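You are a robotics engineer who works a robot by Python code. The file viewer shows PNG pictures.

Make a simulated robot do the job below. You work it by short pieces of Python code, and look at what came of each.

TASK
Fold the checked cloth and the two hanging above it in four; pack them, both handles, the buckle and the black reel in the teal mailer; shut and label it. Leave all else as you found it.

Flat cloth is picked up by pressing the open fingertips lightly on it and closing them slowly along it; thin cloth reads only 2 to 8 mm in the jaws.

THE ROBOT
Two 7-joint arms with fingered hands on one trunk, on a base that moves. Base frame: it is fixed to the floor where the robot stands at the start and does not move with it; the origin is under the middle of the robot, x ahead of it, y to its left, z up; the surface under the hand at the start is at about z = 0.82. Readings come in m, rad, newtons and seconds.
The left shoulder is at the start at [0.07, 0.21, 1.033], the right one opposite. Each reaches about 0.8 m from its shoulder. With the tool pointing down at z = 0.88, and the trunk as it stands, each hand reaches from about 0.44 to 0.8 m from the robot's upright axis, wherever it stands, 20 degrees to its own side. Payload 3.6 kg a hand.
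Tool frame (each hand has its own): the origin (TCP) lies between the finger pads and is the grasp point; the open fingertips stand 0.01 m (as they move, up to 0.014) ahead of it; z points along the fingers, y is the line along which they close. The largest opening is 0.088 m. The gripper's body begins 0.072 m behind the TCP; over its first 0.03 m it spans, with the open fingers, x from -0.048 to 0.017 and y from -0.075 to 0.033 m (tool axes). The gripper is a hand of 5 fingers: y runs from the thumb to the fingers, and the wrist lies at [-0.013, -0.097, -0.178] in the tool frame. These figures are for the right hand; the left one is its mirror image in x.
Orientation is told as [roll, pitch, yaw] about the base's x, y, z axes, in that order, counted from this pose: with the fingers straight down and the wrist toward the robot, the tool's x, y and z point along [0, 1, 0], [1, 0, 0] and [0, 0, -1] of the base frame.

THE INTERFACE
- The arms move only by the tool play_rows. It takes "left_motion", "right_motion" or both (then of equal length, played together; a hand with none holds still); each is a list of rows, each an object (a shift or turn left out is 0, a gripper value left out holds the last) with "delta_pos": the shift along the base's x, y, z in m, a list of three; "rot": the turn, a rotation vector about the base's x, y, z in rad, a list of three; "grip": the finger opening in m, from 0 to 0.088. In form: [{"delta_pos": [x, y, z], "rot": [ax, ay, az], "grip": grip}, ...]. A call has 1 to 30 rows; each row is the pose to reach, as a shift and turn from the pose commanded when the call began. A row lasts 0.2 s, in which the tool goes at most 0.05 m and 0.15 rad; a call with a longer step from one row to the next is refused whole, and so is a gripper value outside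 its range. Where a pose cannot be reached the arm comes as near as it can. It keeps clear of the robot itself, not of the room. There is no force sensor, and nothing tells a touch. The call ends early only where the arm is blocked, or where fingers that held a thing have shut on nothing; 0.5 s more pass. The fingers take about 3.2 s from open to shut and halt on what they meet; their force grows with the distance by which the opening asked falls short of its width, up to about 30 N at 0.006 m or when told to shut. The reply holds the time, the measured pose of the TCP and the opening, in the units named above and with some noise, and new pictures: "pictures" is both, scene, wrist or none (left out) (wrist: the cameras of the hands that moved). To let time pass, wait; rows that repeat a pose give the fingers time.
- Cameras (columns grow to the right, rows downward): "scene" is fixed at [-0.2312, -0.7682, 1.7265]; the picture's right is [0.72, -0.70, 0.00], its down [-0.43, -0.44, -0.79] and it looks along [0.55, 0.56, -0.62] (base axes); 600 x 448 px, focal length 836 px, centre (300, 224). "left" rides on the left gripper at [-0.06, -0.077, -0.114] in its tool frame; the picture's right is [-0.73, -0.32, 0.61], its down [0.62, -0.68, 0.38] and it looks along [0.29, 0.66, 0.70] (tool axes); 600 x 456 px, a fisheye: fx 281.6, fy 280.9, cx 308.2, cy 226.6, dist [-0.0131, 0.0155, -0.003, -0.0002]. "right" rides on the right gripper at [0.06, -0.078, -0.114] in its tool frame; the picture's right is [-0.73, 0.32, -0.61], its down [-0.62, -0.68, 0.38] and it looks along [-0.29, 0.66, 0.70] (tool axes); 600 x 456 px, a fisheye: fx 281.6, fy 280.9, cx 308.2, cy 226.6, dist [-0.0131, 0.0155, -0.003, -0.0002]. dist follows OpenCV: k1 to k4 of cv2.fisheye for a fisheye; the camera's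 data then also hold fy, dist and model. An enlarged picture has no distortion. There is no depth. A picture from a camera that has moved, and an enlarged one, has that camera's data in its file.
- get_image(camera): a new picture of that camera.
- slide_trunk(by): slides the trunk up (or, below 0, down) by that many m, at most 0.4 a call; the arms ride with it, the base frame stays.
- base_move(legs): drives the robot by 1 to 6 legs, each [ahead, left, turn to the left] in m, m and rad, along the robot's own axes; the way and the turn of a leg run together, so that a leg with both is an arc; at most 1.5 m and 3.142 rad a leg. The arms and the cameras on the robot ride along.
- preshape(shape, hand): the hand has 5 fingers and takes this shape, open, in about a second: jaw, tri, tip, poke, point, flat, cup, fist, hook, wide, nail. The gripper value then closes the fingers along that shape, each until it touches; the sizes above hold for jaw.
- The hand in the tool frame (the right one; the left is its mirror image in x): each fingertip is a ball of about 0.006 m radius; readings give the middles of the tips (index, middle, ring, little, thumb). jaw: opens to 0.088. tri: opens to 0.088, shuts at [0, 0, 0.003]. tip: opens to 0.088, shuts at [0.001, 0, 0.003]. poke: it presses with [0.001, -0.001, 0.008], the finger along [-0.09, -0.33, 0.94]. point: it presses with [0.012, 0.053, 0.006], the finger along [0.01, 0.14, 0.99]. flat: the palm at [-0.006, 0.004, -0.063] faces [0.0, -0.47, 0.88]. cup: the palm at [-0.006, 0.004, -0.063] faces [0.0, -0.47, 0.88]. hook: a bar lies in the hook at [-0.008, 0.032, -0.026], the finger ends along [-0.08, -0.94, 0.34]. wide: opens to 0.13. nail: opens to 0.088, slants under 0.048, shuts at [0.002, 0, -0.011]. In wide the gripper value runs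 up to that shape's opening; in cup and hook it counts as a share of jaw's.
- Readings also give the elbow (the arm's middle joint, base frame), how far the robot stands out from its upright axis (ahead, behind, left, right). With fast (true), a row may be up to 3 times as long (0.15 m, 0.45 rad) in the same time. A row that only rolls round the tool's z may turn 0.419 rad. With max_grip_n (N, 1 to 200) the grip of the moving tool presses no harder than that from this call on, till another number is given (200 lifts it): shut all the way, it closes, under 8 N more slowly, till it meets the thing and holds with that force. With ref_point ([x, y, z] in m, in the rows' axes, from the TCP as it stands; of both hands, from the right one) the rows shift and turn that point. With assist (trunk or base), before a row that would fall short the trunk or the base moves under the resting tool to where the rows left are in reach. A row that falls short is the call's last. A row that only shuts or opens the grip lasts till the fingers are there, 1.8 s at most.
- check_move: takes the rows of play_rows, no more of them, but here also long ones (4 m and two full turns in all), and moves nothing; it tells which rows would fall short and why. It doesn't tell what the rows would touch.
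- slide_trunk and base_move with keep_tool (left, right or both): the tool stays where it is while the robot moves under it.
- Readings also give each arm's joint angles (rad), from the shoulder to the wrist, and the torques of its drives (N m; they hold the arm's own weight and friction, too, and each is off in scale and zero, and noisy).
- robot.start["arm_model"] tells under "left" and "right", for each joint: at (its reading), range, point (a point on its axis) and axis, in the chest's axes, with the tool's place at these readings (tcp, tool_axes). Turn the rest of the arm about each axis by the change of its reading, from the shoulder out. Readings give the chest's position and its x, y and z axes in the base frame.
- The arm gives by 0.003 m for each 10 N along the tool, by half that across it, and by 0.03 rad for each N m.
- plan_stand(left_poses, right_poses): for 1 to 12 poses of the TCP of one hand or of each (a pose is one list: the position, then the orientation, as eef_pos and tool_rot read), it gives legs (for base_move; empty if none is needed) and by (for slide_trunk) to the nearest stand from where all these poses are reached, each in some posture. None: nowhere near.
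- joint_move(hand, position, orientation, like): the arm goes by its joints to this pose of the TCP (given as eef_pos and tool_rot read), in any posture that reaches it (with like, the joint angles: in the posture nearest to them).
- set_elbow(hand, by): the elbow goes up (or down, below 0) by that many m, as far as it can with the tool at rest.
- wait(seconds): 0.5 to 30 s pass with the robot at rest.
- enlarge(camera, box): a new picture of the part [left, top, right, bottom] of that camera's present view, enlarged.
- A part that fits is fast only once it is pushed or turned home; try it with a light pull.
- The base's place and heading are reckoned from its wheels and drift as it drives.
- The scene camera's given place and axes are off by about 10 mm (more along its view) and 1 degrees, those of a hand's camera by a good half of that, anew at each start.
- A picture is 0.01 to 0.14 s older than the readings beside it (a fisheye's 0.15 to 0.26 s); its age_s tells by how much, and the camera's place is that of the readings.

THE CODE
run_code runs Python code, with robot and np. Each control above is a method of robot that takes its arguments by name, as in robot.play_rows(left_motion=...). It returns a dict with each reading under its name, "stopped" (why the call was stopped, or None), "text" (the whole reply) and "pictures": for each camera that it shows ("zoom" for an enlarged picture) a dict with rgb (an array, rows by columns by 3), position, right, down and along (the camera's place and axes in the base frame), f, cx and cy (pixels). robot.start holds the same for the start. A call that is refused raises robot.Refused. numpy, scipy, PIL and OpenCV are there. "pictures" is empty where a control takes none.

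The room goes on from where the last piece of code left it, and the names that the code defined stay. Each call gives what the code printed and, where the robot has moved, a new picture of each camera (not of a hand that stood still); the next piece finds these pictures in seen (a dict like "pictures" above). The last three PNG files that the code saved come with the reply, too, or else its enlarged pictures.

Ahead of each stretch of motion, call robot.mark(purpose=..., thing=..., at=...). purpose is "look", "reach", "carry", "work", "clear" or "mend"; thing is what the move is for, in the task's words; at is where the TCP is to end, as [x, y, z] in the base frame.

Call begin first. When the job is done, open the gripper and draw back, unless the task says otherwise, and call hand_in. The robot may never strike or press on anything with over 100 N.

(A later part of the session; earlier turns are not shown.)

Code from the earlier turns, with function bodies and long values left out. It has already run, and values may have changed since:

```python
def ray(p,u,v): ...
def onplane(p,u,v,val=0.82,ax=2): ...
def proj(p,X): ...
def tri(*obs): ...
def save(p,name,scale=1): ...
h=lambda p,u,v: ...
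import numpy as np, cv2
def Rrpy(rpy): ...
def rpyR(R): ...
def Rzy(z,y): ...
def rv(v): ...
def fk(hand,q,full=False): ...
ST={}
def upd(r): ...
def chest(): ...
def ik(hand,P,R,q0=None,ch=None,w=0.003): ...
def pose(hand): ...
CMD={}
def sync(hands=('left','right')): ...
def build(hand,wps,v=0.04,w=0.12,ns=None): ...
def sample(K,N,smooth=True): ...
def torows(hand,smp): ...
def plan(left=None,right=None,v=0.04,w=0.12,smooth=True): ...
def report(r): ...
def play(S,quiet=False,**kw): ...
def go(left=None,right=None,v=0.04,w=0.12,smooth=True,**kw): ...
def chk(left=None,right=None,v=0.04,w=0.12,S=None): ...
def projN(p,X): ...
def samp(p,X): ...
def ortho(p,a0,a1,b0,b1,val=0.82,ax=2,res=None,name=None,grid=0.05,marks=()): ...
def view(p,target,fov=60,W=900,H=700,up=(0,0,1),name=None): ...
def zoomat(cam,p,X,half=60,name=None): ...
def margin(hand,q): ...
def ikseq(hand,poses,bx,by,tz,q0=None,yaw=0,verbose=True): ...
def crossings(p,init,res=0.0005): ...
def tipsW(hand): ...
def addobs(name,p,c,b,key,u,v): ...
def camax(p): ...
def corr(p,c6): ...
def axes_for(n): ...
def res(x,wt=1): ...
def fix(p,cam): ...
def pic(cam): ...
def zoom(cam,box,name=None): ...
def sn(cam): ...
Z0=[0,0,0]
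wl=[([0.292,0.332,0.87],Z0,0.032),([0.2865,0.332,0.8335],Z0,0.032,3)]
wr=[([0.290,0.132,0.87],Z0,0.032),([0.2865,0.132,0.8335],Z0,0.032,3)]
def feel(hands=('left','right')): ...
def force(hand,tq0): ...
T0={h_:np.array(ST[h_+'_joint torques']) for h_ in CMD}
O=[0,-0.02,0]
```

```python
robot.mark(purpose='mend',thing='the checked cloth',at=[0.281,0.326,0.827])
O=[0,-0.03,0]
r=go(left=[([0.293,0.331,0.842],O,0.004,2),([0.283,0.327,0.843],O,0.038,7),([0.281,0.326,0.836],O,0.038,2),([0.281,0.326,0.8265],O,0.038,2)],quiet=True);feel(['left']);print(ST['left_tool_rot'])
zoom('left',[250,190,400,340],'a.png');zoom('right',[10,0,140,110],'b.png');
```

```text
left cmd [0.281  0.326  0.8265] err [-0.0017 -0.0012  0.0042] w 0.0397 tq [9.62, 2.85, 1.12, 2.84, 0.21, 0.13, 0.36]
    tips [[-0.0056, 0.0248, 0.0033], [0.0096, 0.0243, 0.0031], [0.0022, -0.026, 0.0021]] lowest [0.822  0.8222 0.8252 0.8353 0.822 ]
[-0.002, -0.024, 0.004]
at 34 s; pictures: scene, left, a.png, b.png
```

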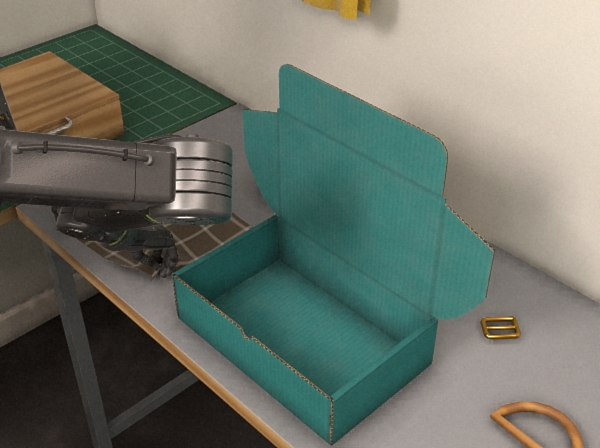

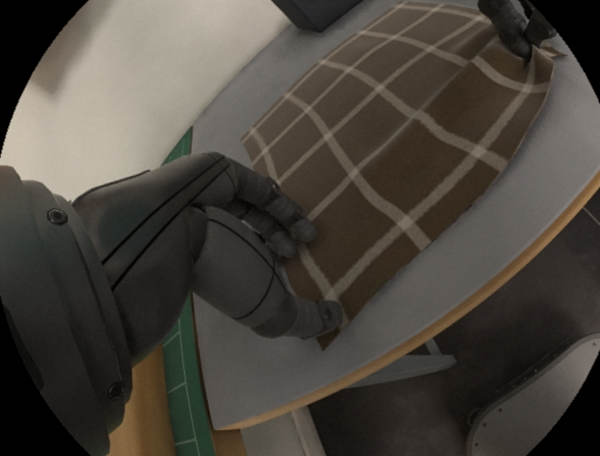

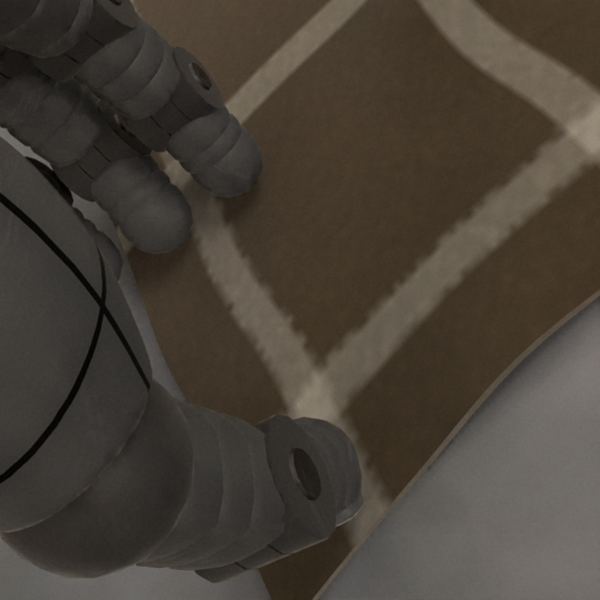

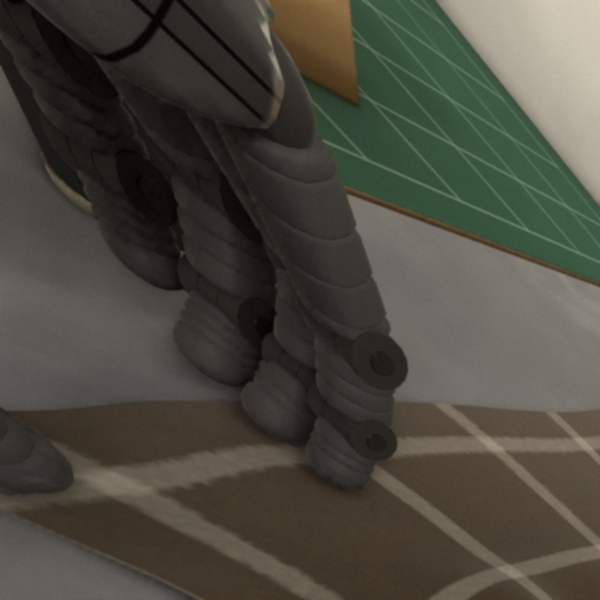

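```python
r=go(left=[([0.290,0.326,0.827],O,0.0,9),(None,None,0.0,2)],quiet=True);feel(['left'])
zoom('left',[250,190,400,340],'a.png');zoom('right',[10,0,140,110],'b.png');
```

```text
left cmd [0.29  0.326 0.827] err [-0.0016 -0.0009  0.0033] w 0.0047 tq [10.16, 2.81, 1.2, 3.99, 0.18, 0.18, 0.39]
    tips [[-0.006, 0.0097, 0.0029], [0.0095, 0.0069, 0.0018], [-0.0007, 0.0028, -0.0031]] lowest [0.8217 0.8227 0.8238 0.8346 0.8275]
at 37 s; pictures: scene, left, a.png, b.png
```

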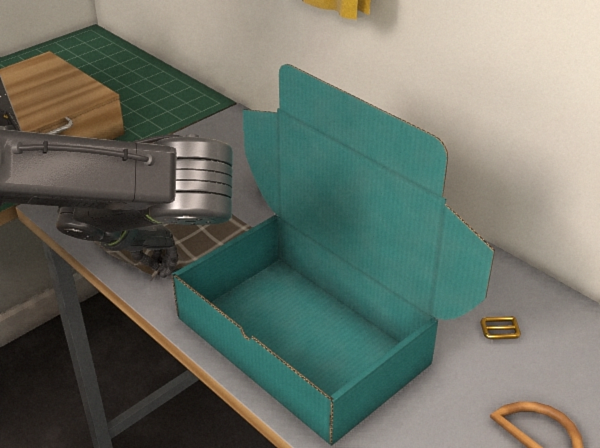

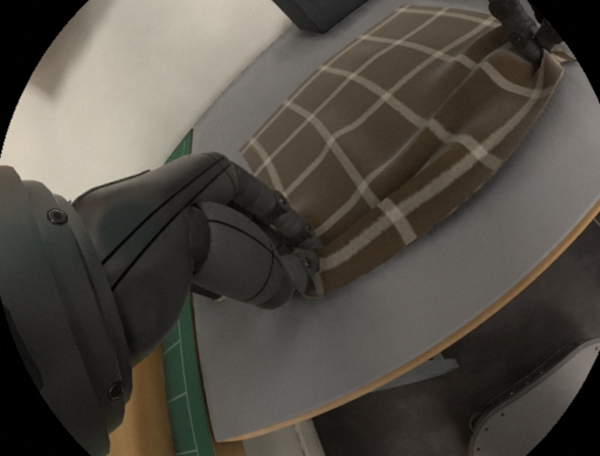

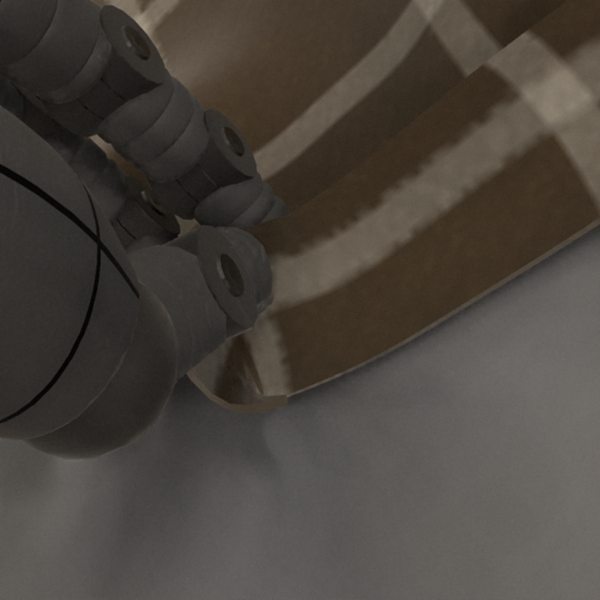

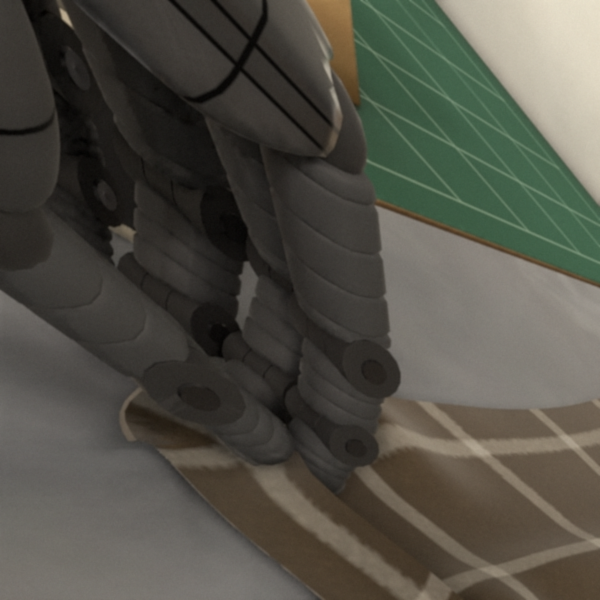

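```python
robot.mark(purpose='work',thing='the checked cloth',at=[0.42,0.33,0.885])
r=go(left=[([0.295,0.328,0.86],Z0,0,2),([0.33,0.33,0.905],Z0,0,3),([0.375,0.33,0.912],Z0,0,2),([0.42,0.33,0.885],Z0,0,3)],right=[([0.298,0.13,0.86],Z0,0,2),([0.33,0.128,0.905],Z0,0,3),([0.375,0.127,0.912],Z0,0,2),([0.42,0.127,0.885],Z0,0,3)])
zoom('left',[250,60,600,400],'a.png');zoom('right',[10,60,370,400],'b.png');zoom('scene',[90,130,290,280],'c.png');
```

```text
t=39.0 stopped=None
 left p=[0.42   0.3281 0.8862] rpy=[-0.003  0.004  0.002] w=0.0013 err=[ 0.     -0.0019  0.0012] q=[ 1.57  0.48 -2.2   1.76  0.63 -0.95  1.81]
 right p=[0.4209 0.1273 0.886 ] rpy=[-0.003  0.     0.   ] w=0.0036 err=[0.0009 0.0003 0.001 ] q=[ 1.52  0.52 -2.13  1.76  0.61 -0.98  1.74]
at 39 s; pictures: scene, right, left, a.png, b.png, c.png
```

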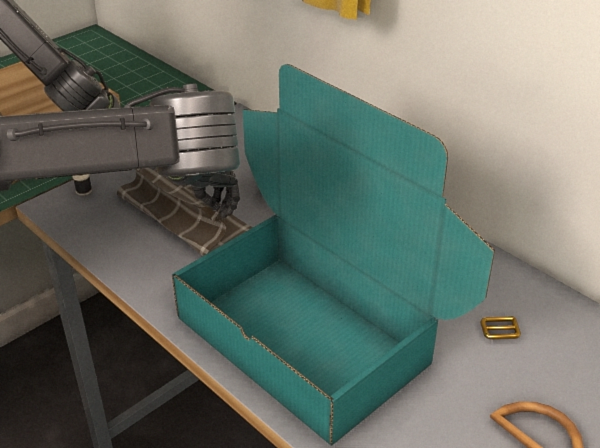

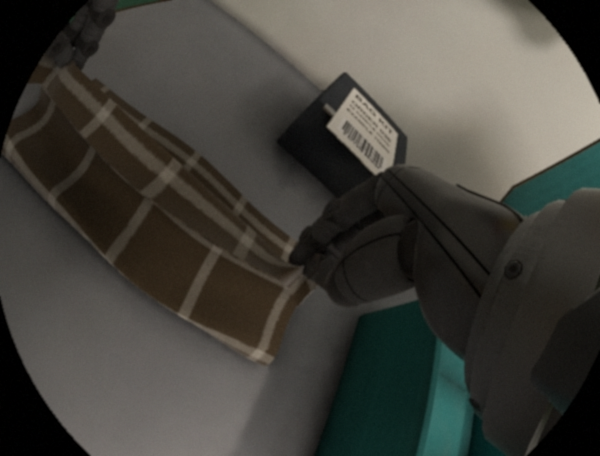

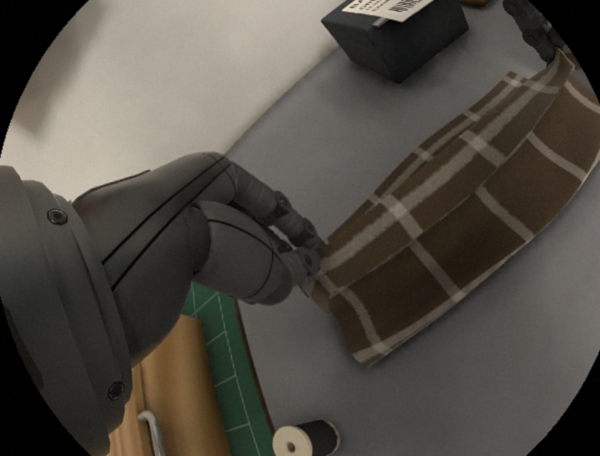

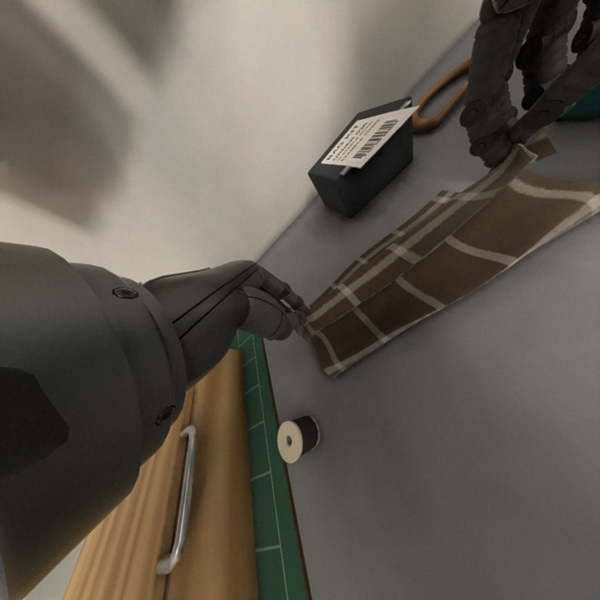

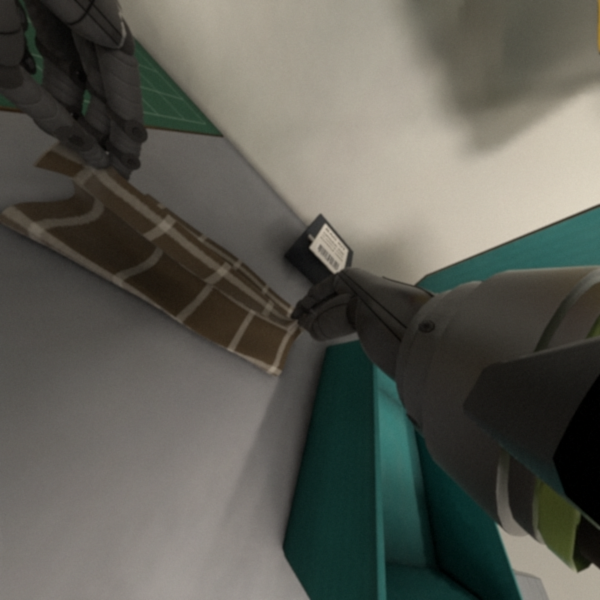

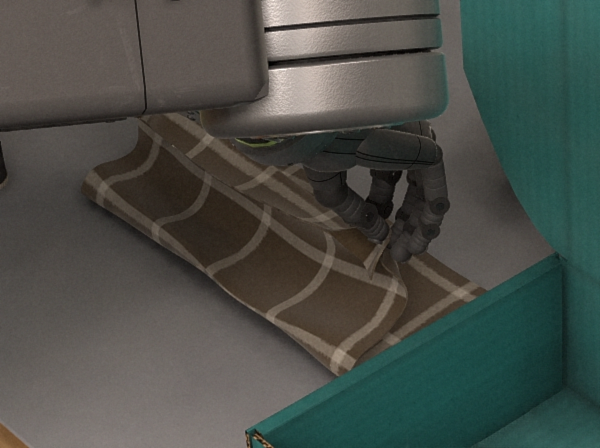

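```python
ortho(sn('left'),0.3,0.56,0.05,0.42,val=0.821,name='a.png',grid=0.02);ortho(sn('right'),0.3,0.56,0.05,0.42,val=0.821,name='b.png',grid=0.02)
print(tri((sn('left'),456,295),(sn('right'),108,256)),tri((sn('left'),512,72),(sn('right'),296,238)))
```

```text
(array([0.4435, 0.2814, 0.5444]), [0.001, 0.001]) (array([0.4725, 0.1255, 0.842 ]), [0.0017, 0.0017])
at 39 s; pictures: a.png, b.png
```

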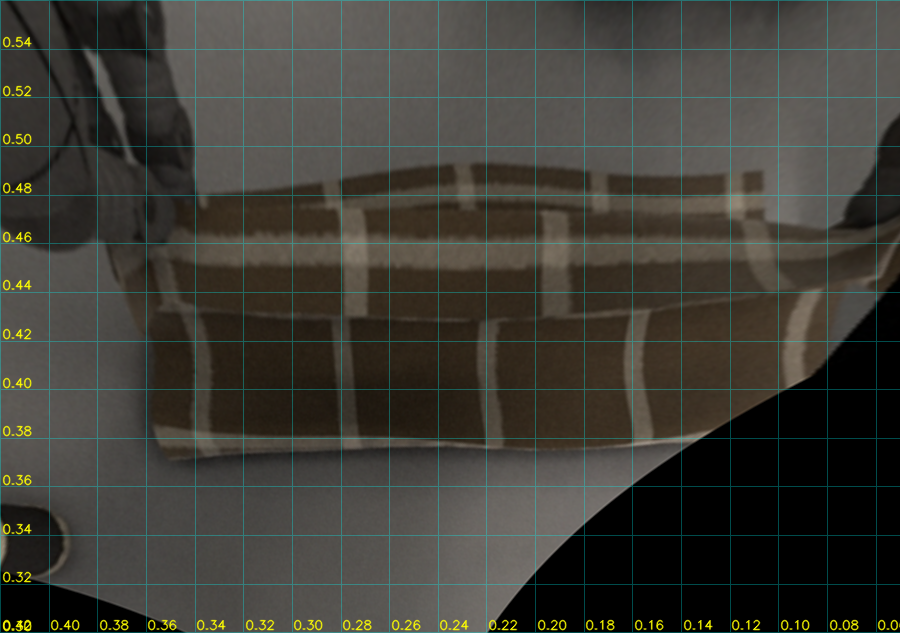

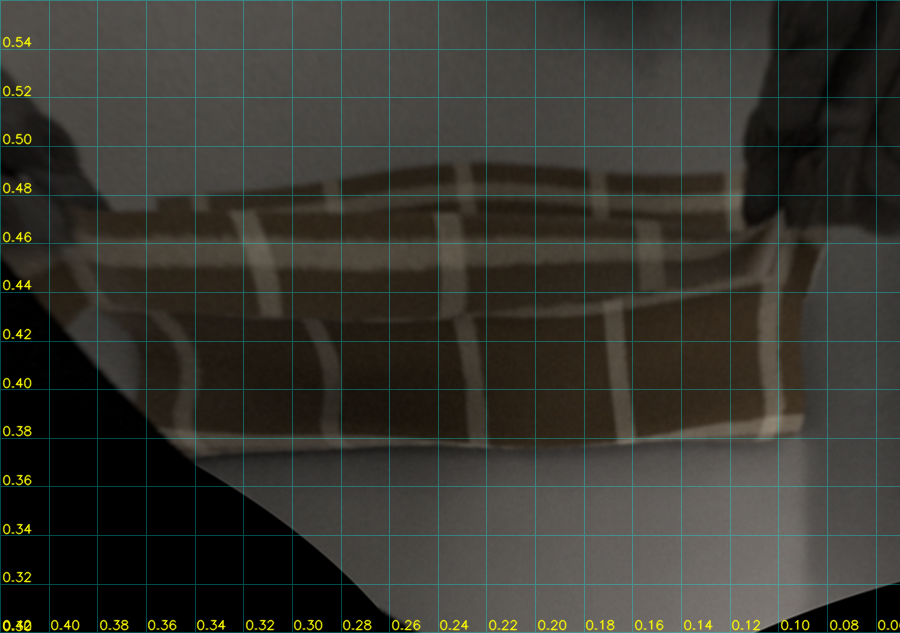

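```python
r=go(left=[([0.438,0.331,0.846],Z0,0,3),(None,None,0.028,5)],right=[([0.453,0.13,0.846],Z0,0,3),(None,None,0.028,5)],quiet=True)
robot.mark(purpose='clear',thing='the checked cloth',at=[0.42,0.33,0.95])
r=go(left=[([0.436,0.331,0.885],Z0,0.036,3),([0.41,0.335,0.95],Z0,0.04,3)],right=[([0.449,0.13,0.885],Z0,0.036,3),([0.40,0.125,0.95],Z0,0.04,3)])
ortho(sn('left'),0.3,0.56,0.05,0.42,val=0.824,name='a.png',grid=0.02);ortho(sn('right'),0.3,0.56,0.05,0.42,val=0.824,name='b.png',grid=0.02);zoom('scene',[90,150,290,300],'c.png');
```

```text
t=43.9 stopped=None
 left p=[0.4086 0.3345 0.951 ] rpy=[-0.004  0.     0.004] w=0.0395 err=[-0.0014 -0.0005  0.001 ] q=[ 1.68  0.59 -2.12  1.93  0.74 -1.05  1.72]
 right p=[0.4008 0.1249 0.9507] rpy=[-0.005 -0.005  0.   ] w=0.0391 err=[ 0.0008 -0.0001  0.0007] q=[ 1.67  0.6  -2.11  1.96  0.72 -1.08  1.72]
at 44 s; pictures: scene, right, left, a.png, b.png, c.png
```

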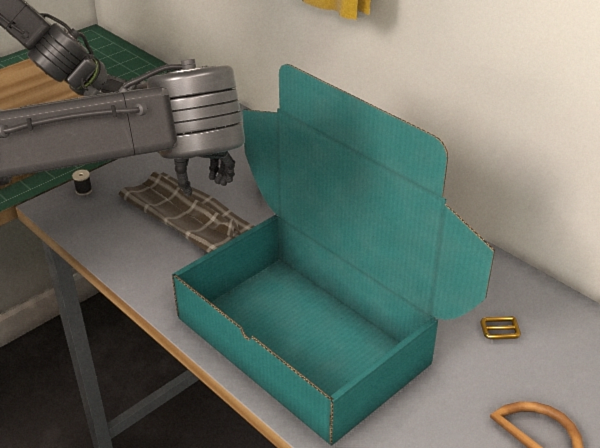

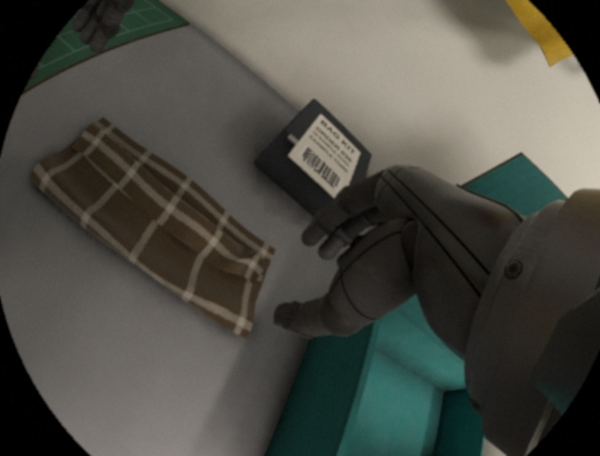

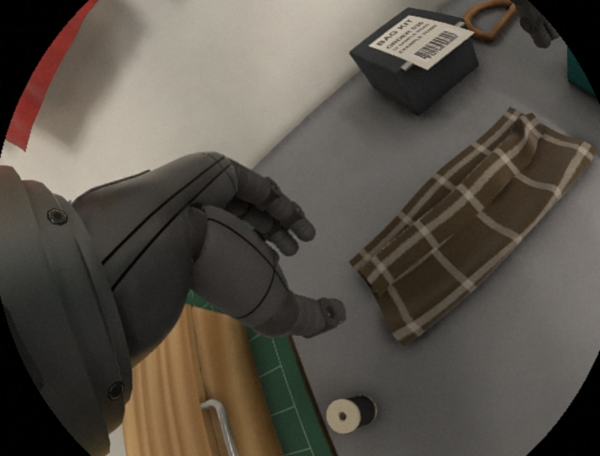

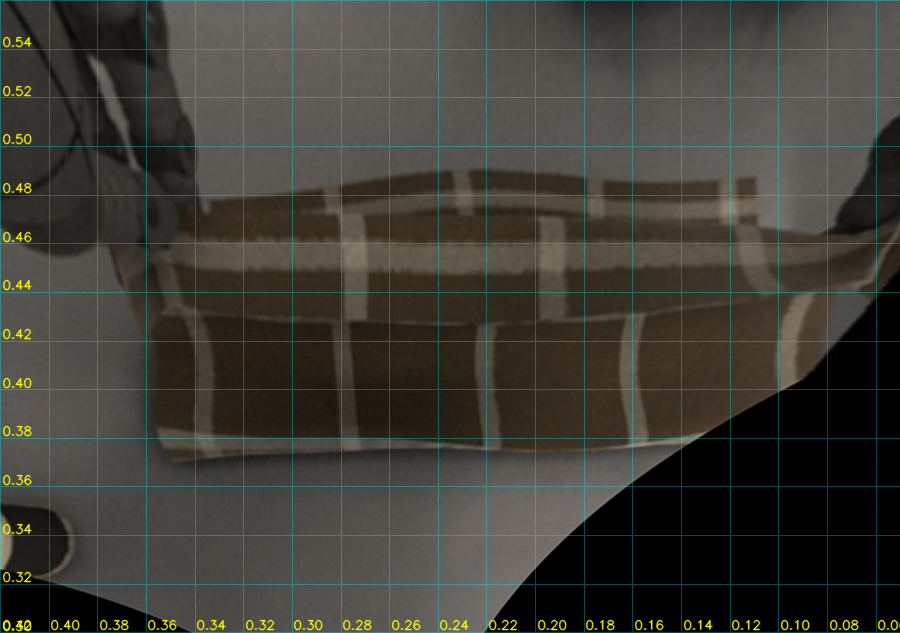

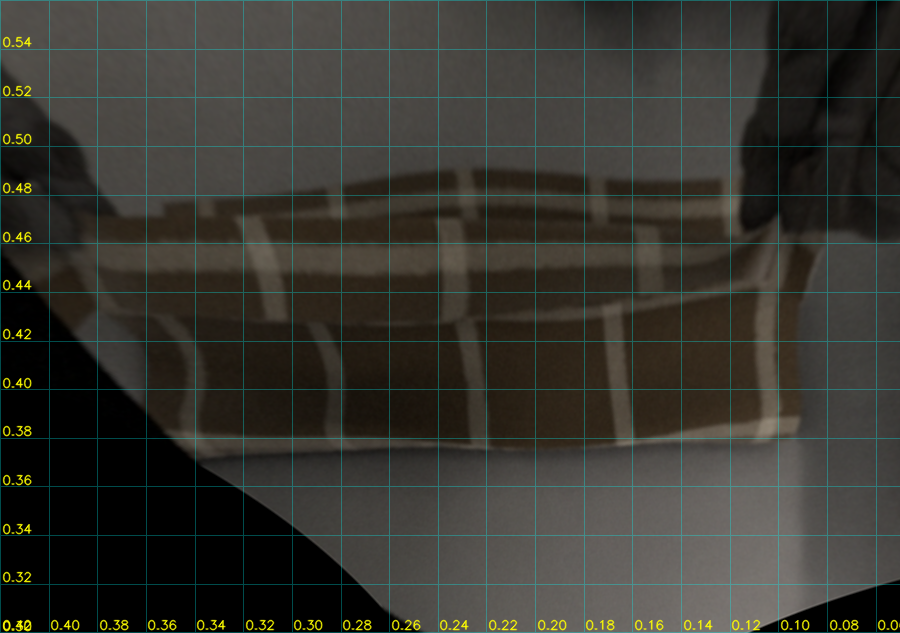

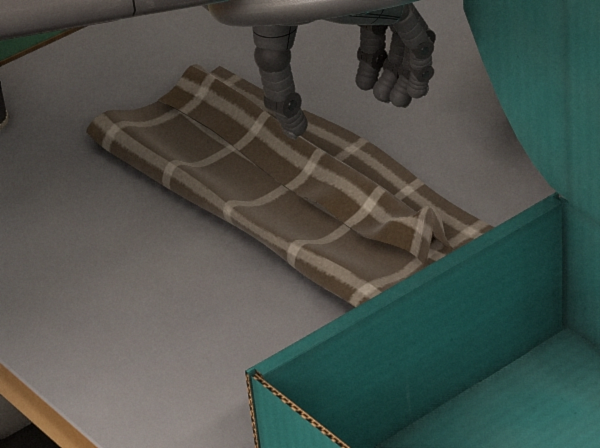

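```python
pl=zoom('left',[340,90,600,350]);pr=zoom('right',[25,100,285,345])
a=ortho(pl,0.34,0.52,0.07,0.39,val=0.826,grid=0.02);b=ortho(pr,0.34,0.52,0.07,0.39,val=0.826,grid=0.02)
def bright(im,g=1.5): return np.clip(im.astype(float)*g,0,255).astype(np.uint8)
save(bright(np.vstack([a,b])),'a.png')
z1=zoom('right',[200,230,300,340]);z2=zoom('left',[340,240,440,350]);save(bright(np.hstack([z2['rgb'],z1['rgb']]),1.8),'b.png')
zoom('scene',[180,200,260,260],'c.png');
```

```text
at 44 s; pictures: a.png, b.png, c.png
```

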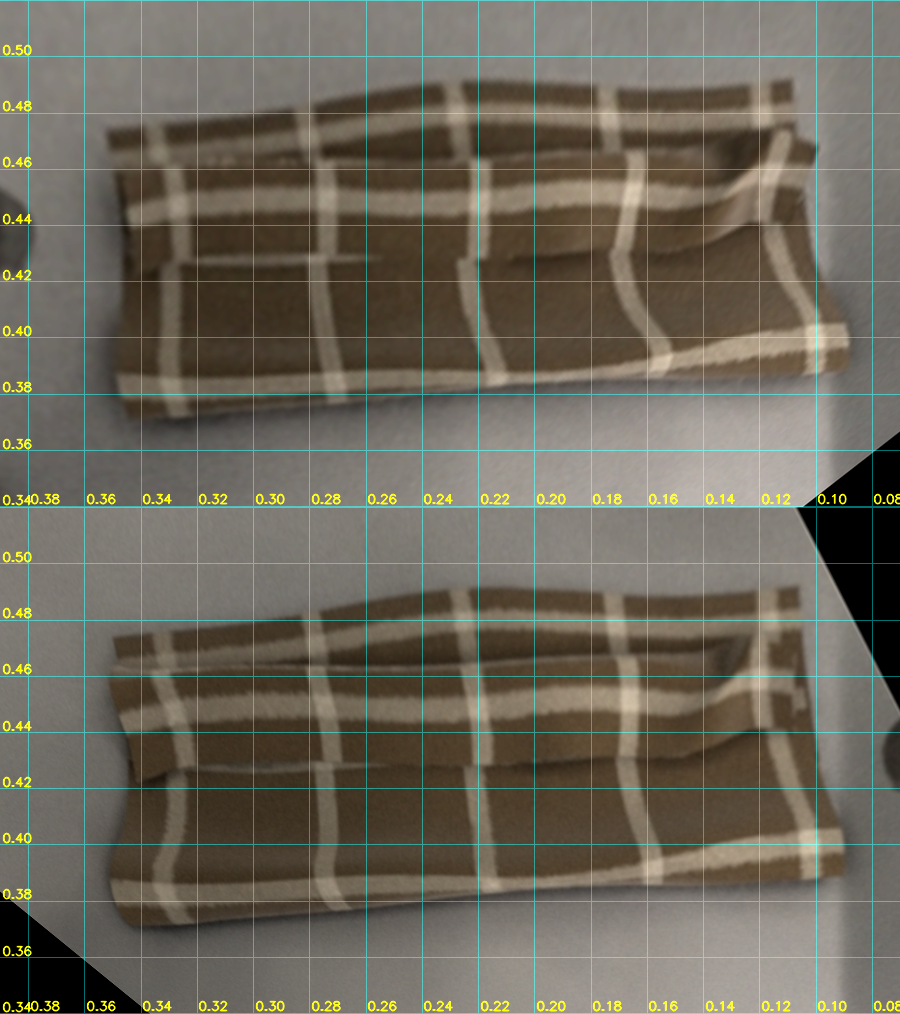

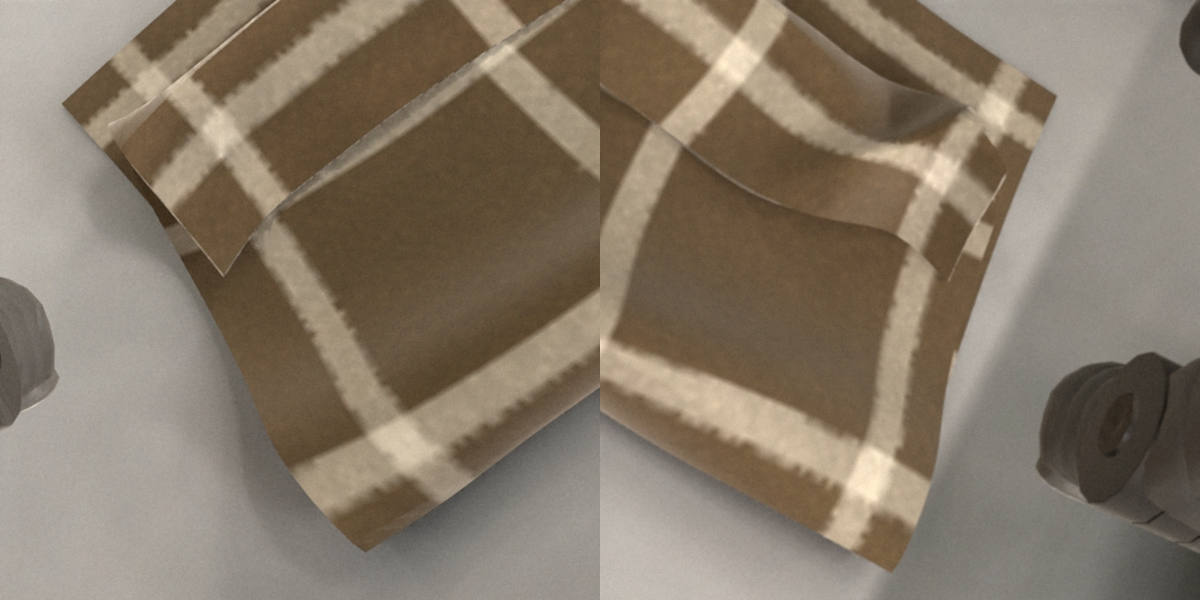

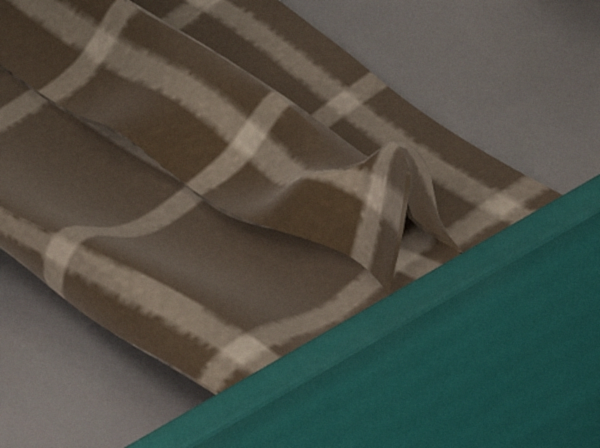

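```python
robot.mark(purpose='mend',thing='the checked cloth',at=[0.38,0.325,0.832])
# opening 0.04: tips at +-0.0265
r=go(left=[([0.3845,0.324,0.86],Z0,0.04,3),([0.3835,0.324,0.8315],Z0,0.04,3)],right=[([0.3955,0.135,0.86],Z0,0.04,3),([0.3945,0.135,0.8315],Z0,0.04,3)],quiet=True);feel()
pl0=pic('left');pr0=pic('right')
r=go(left=[([0.3775,0.324,0.8315],Z0,0.022,5)],right=[([0.3895,0.135,0.8315],Z0,0.022,5)],quiet=True);feel()
pl1=pic('left');pr1=pic('right')
save(bright(np.vstack([ortho(p,0.34,0.52,0.07,0.39,val=0.823,grid=0.02) for p in (pl0,pl1)])),'a.png')
z1=zoom('right',[220,190,370,340]);z2=zoom('left',[250,190,400,340]);save(bright(np.hstack([z2['rgb'],z1['rgb']]),1.8),'b.png')
z1=zoom('right',[10,0,140,110]);z2=zoom('left',[470,0,600,110]);save(bright(np.hstack([z2['rgb'],z1['rgb']]),1.8),'c.png')
```

```text
left cmd [0.3835 0.324  0.8315] err [-0.0011 -0.0012  0.0008] w 0.0395 tq [14.25, 1.74, 3.69, 3.34, -0.33, -0.12, 0.49]
    tips [[-0.0042, 0.0255, 0.0027], [0.0095, 0.0265, 0.0031], [0.0008, -0.0268, 0.0013]] lowest [0.8236 0.8232 0.8264 0.836  0.825 ]
right cmd [0.3945 0.135  0.8315] err [-0.0001  0.0001 -0.0001] w 0.0391 tq [13.0, -0.51, 5.29, 0.56, -0.45, -0.12, 0.09]
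    tips [[0.0052, 0.0253, 0.0027], [-0.0089, 0.0257, 0.0022], [-0.0002, -0.027, 0.0029]] lowest [0.8228 0.8233 0.8256 0.8363 0.8224]
left cmd [0.3775 0.324  0.8315] err [-0.0011 -0.0008  0.0001] w 0.0173 tq [14.67, 1.96, 3.79, 3.45, -0.47, -0.18, 0.43]
    tips [[-0.005, 0.0087, 0.0005], [0.0089, 0.0136, 0.003], [-0.0013, -0.0032, -0.0004]] lowest [0.8251 0.8225 0.8241 0.8353 0.826 ]
right cmd [0.3895 0.135  0.8315] err [0.0003 0.0002 0.0002] w 0.0148 tq [13.84, 0.44, 4.91, 1.16, -0.38, -0.12, 0.02]
    tips [[0.0036, 0.0098, 0.0026], [-0.0095, 0.0118, 0.0021], [0.0009, -0.0021, -0.0021]] lowest [0.8231 0.8237 0.8259 0.8358 0.8278]
at 48 s; pictures: scene, right, left, a.png, b.png, c.png
```

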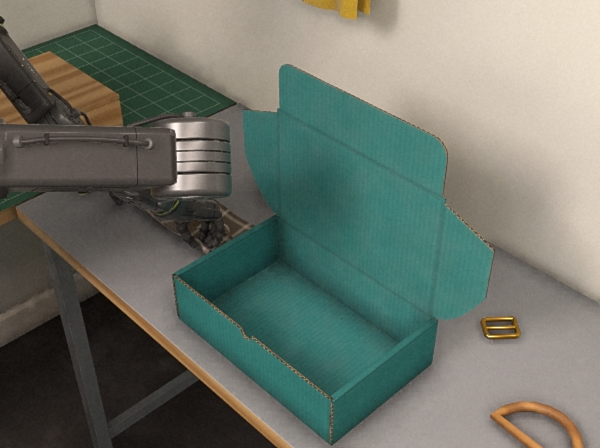

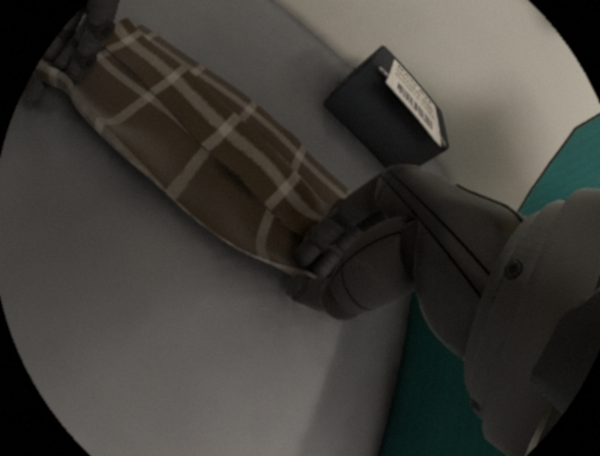

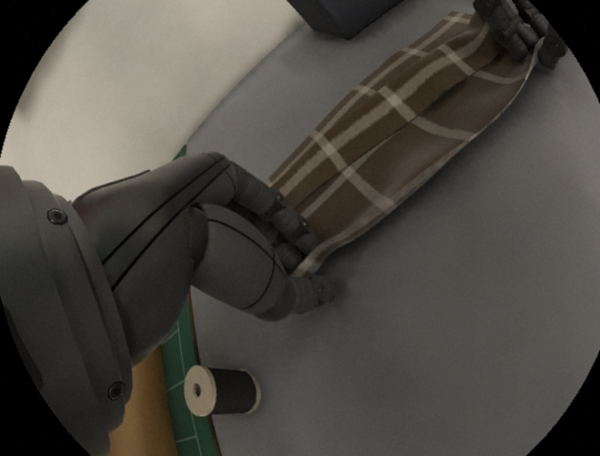

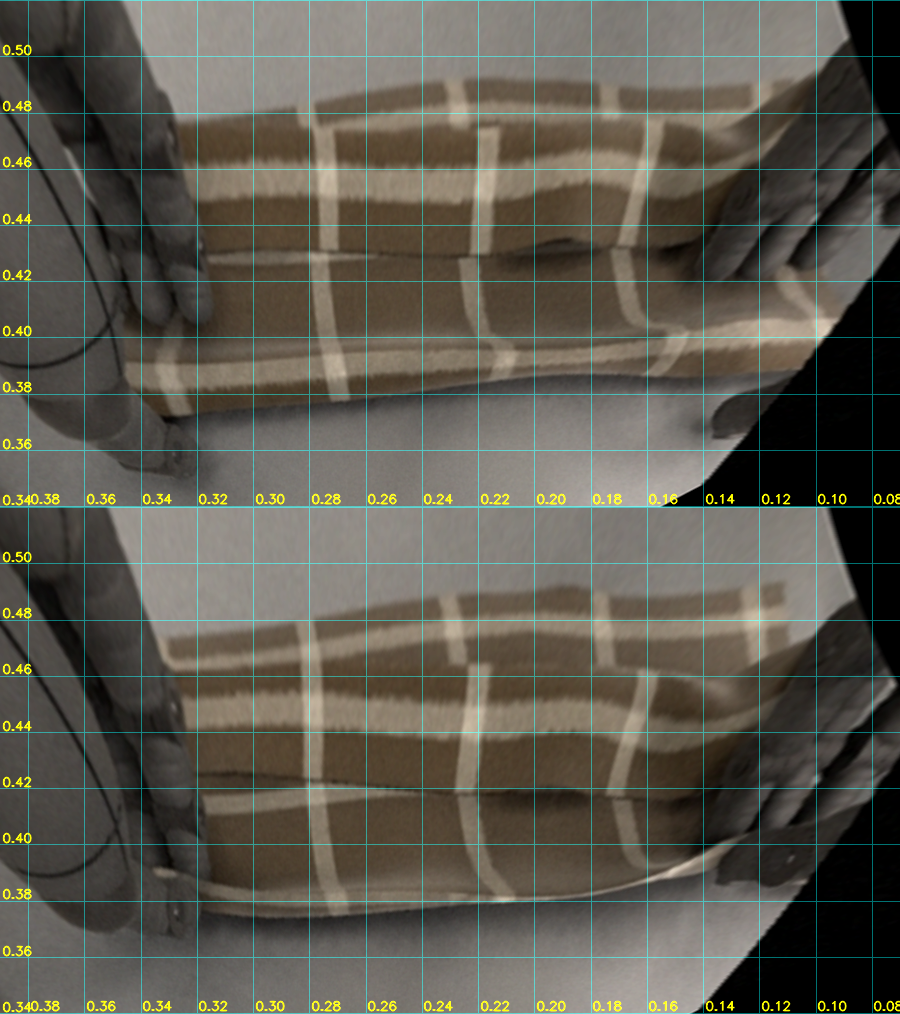

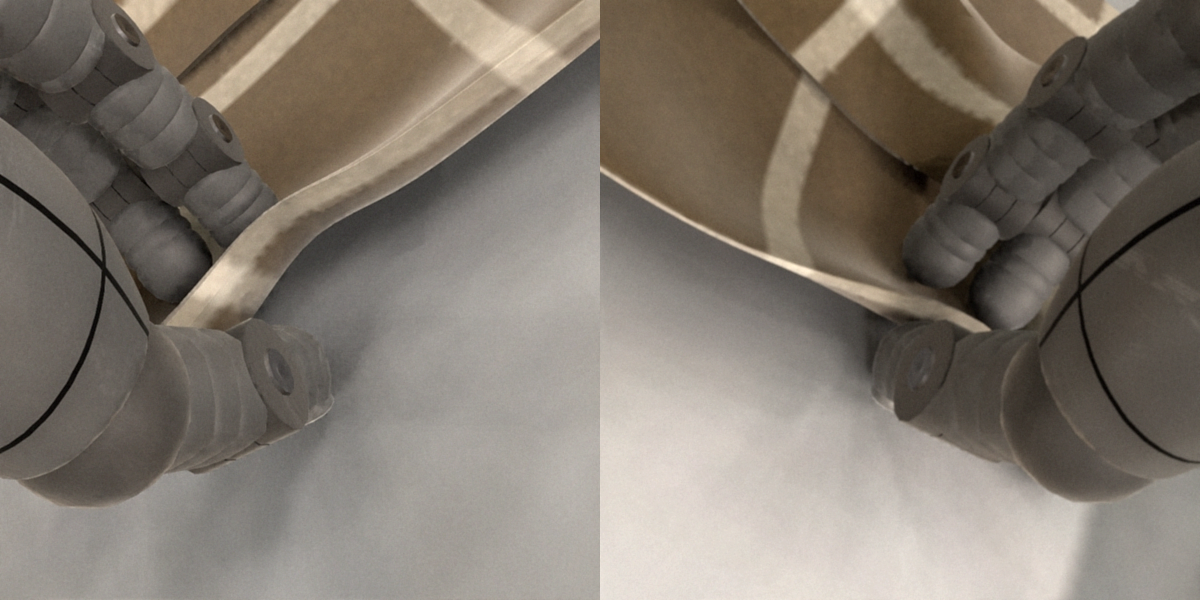

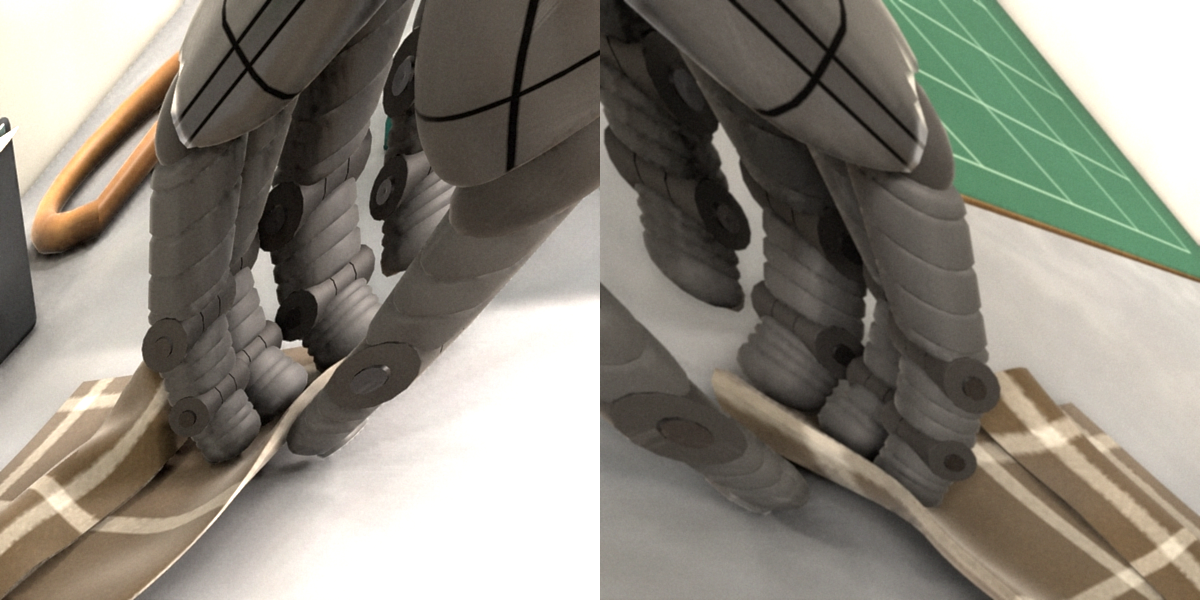

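```python
r=go(left=[([0.3765,0.324,0.8315],Z0,0.0,5),(None,None,0,2)],right=[([0.3885,0.135,0.8315],Z0,0.0,5),(None,None,0,2)],quiet=True);feel()
if min(ST['left_width'],ST['right_width'])>0.0008:
    r=go(left=[([0.385,0.325,0.87],Z0,0,2),([0.42,0.326,0.945],Z0,0,4),([0.44,0.326,0.975],Z0,0,3)],right=[([0.393,0.134,0.87],Z0,0,2),([0.42,0.134,0.945],Z0,0,4),([0.435,0.134,0.975],Z0,0,3)],quiet=True) if False else None
z1=zoom('right',[220,190,370,340]);z2=zoom('left',[250,190,400,340]);save(bright(np.hstack([z2['rgb'],z1['rgb']]),1.8),'b.png')
z1=zoom('right',[10,0,140,110]);z2=zoom('left',[470,0,600,110]);save(bright(np.hstack([z2['rgb'],z1['rgb']]),1.8),'c.png')
```

```text
left cmd [0.3765 0.324  0.8315] err [-0.0012 -0.0011  0.0008] w 0.0027 tq [14.84, 2.72, 3.36, 3.43, -0.38, -0.14, 0.38]
    tips [[-0.0042, 0.0103, 0.003], [0.0078, 0.0051, 0.0027], [-0.002, -0.0008, -0.0005]] lowest [0.8233 0.8236 0.8262 0.8367 0.8268]
right cmd [0.3885 0.135  0.8315] err [-0.0001  0.0002  0.0005] w 0.0015 tq [12.36, 0.32, 4.26, 1.05, -0.19, -0.23, 0.04]
    tips [[0.0044, 0.0098, 0.0026], [-0.0087, 0.0008, -0.0012], [0.0031, -0.0014, -0.0001]] lowest [0.8234 0.8272 0.8268 0.8357 0.8261]
at 51 s; pictures: scene, right, left, b.png, c.png
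```

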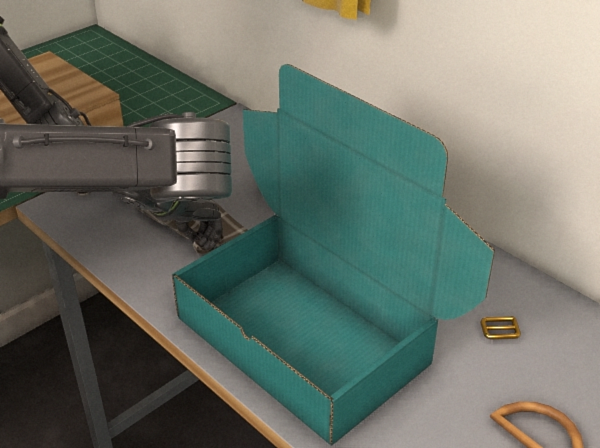

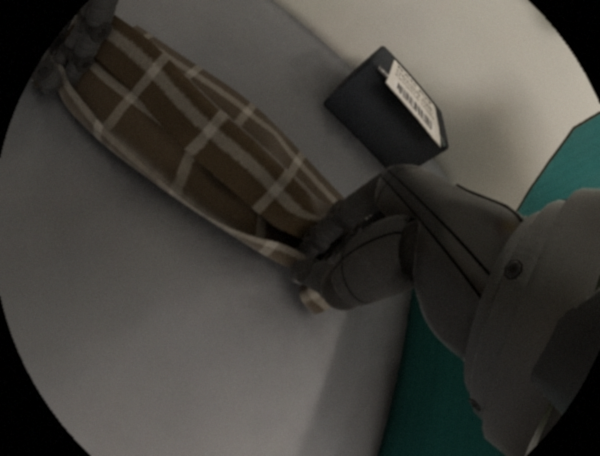

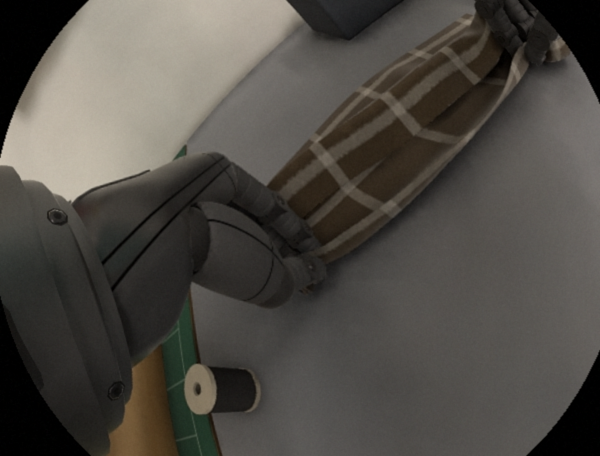

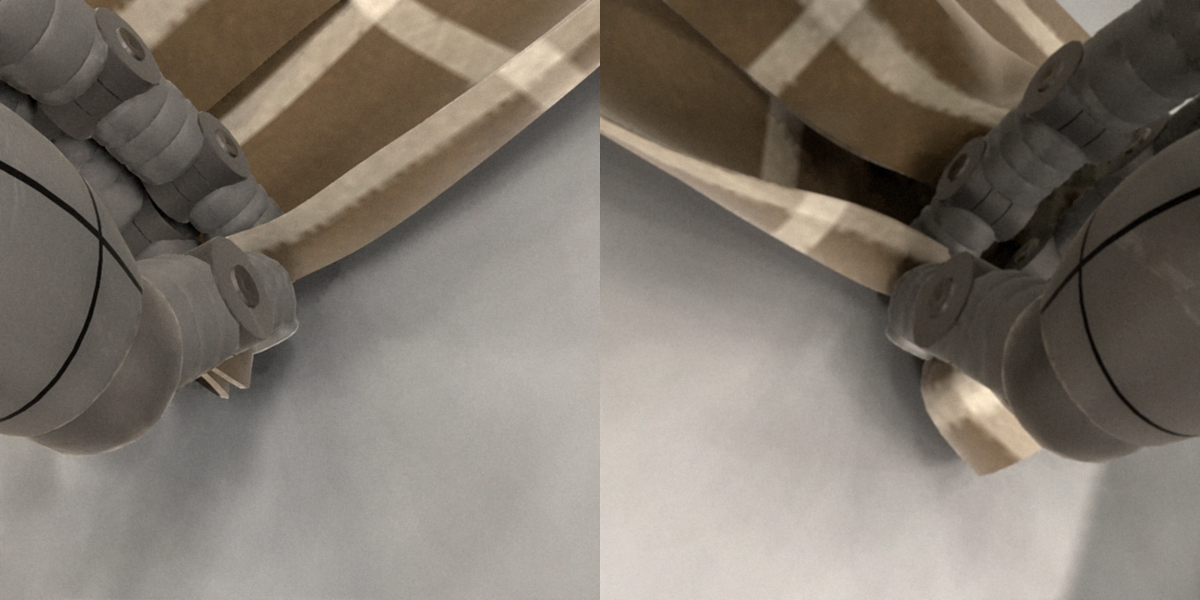

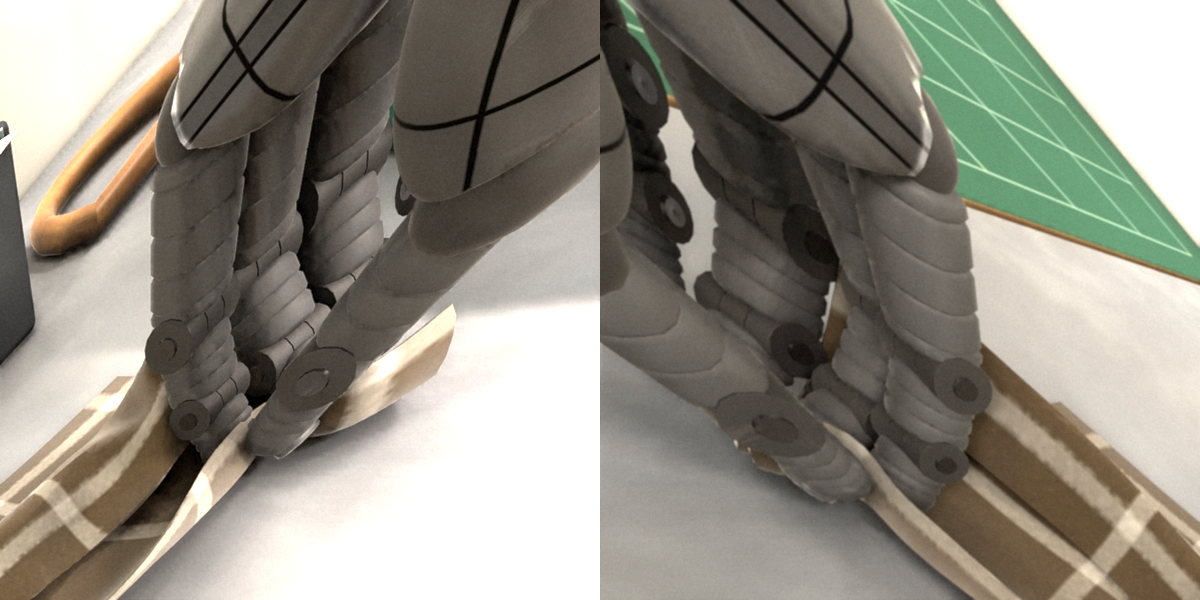

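```python
robot.mark(purpose='mend',thing='the checked cloth',at=[0.42,0.326,0.965])
r=go(left=[([0.382,0.325,0.87],Z0,0,2),([0.405,0.326,0.93],Z0,0,3),([0.425,0.327,0.965],Z0,0,3)],right=[([0.391,0.134,0.87],Z0,0,2),([0.408,0.135,0.93],Z0,0,3),([0.425,0.136,0.965],Z0,0,3)])
zoom('scene',[110,130,290,265],'c.png');
```

```text
t=53.5 stopped=None
 left p=[0.4237 0.326  0.9651] rpy=[-0.004  0.002  0.002] w=0.0025 err=[-0.0013 -0.001   0.0001] q=[ 1.69  0.56 -2.08  1.88  0.8  -1.05  1.66]
 right p=[0.4253 0.1361 0.9652] rpy=[-0.005 -0.002  0.   ] w=0.0011 err=[0.0003 0.0001 0.0002] q=[ 1.7   0.55 -2.08  1.87  0.8  -1.05  1.65]
at 54 s; pictures: scene, right, left, c.png
```

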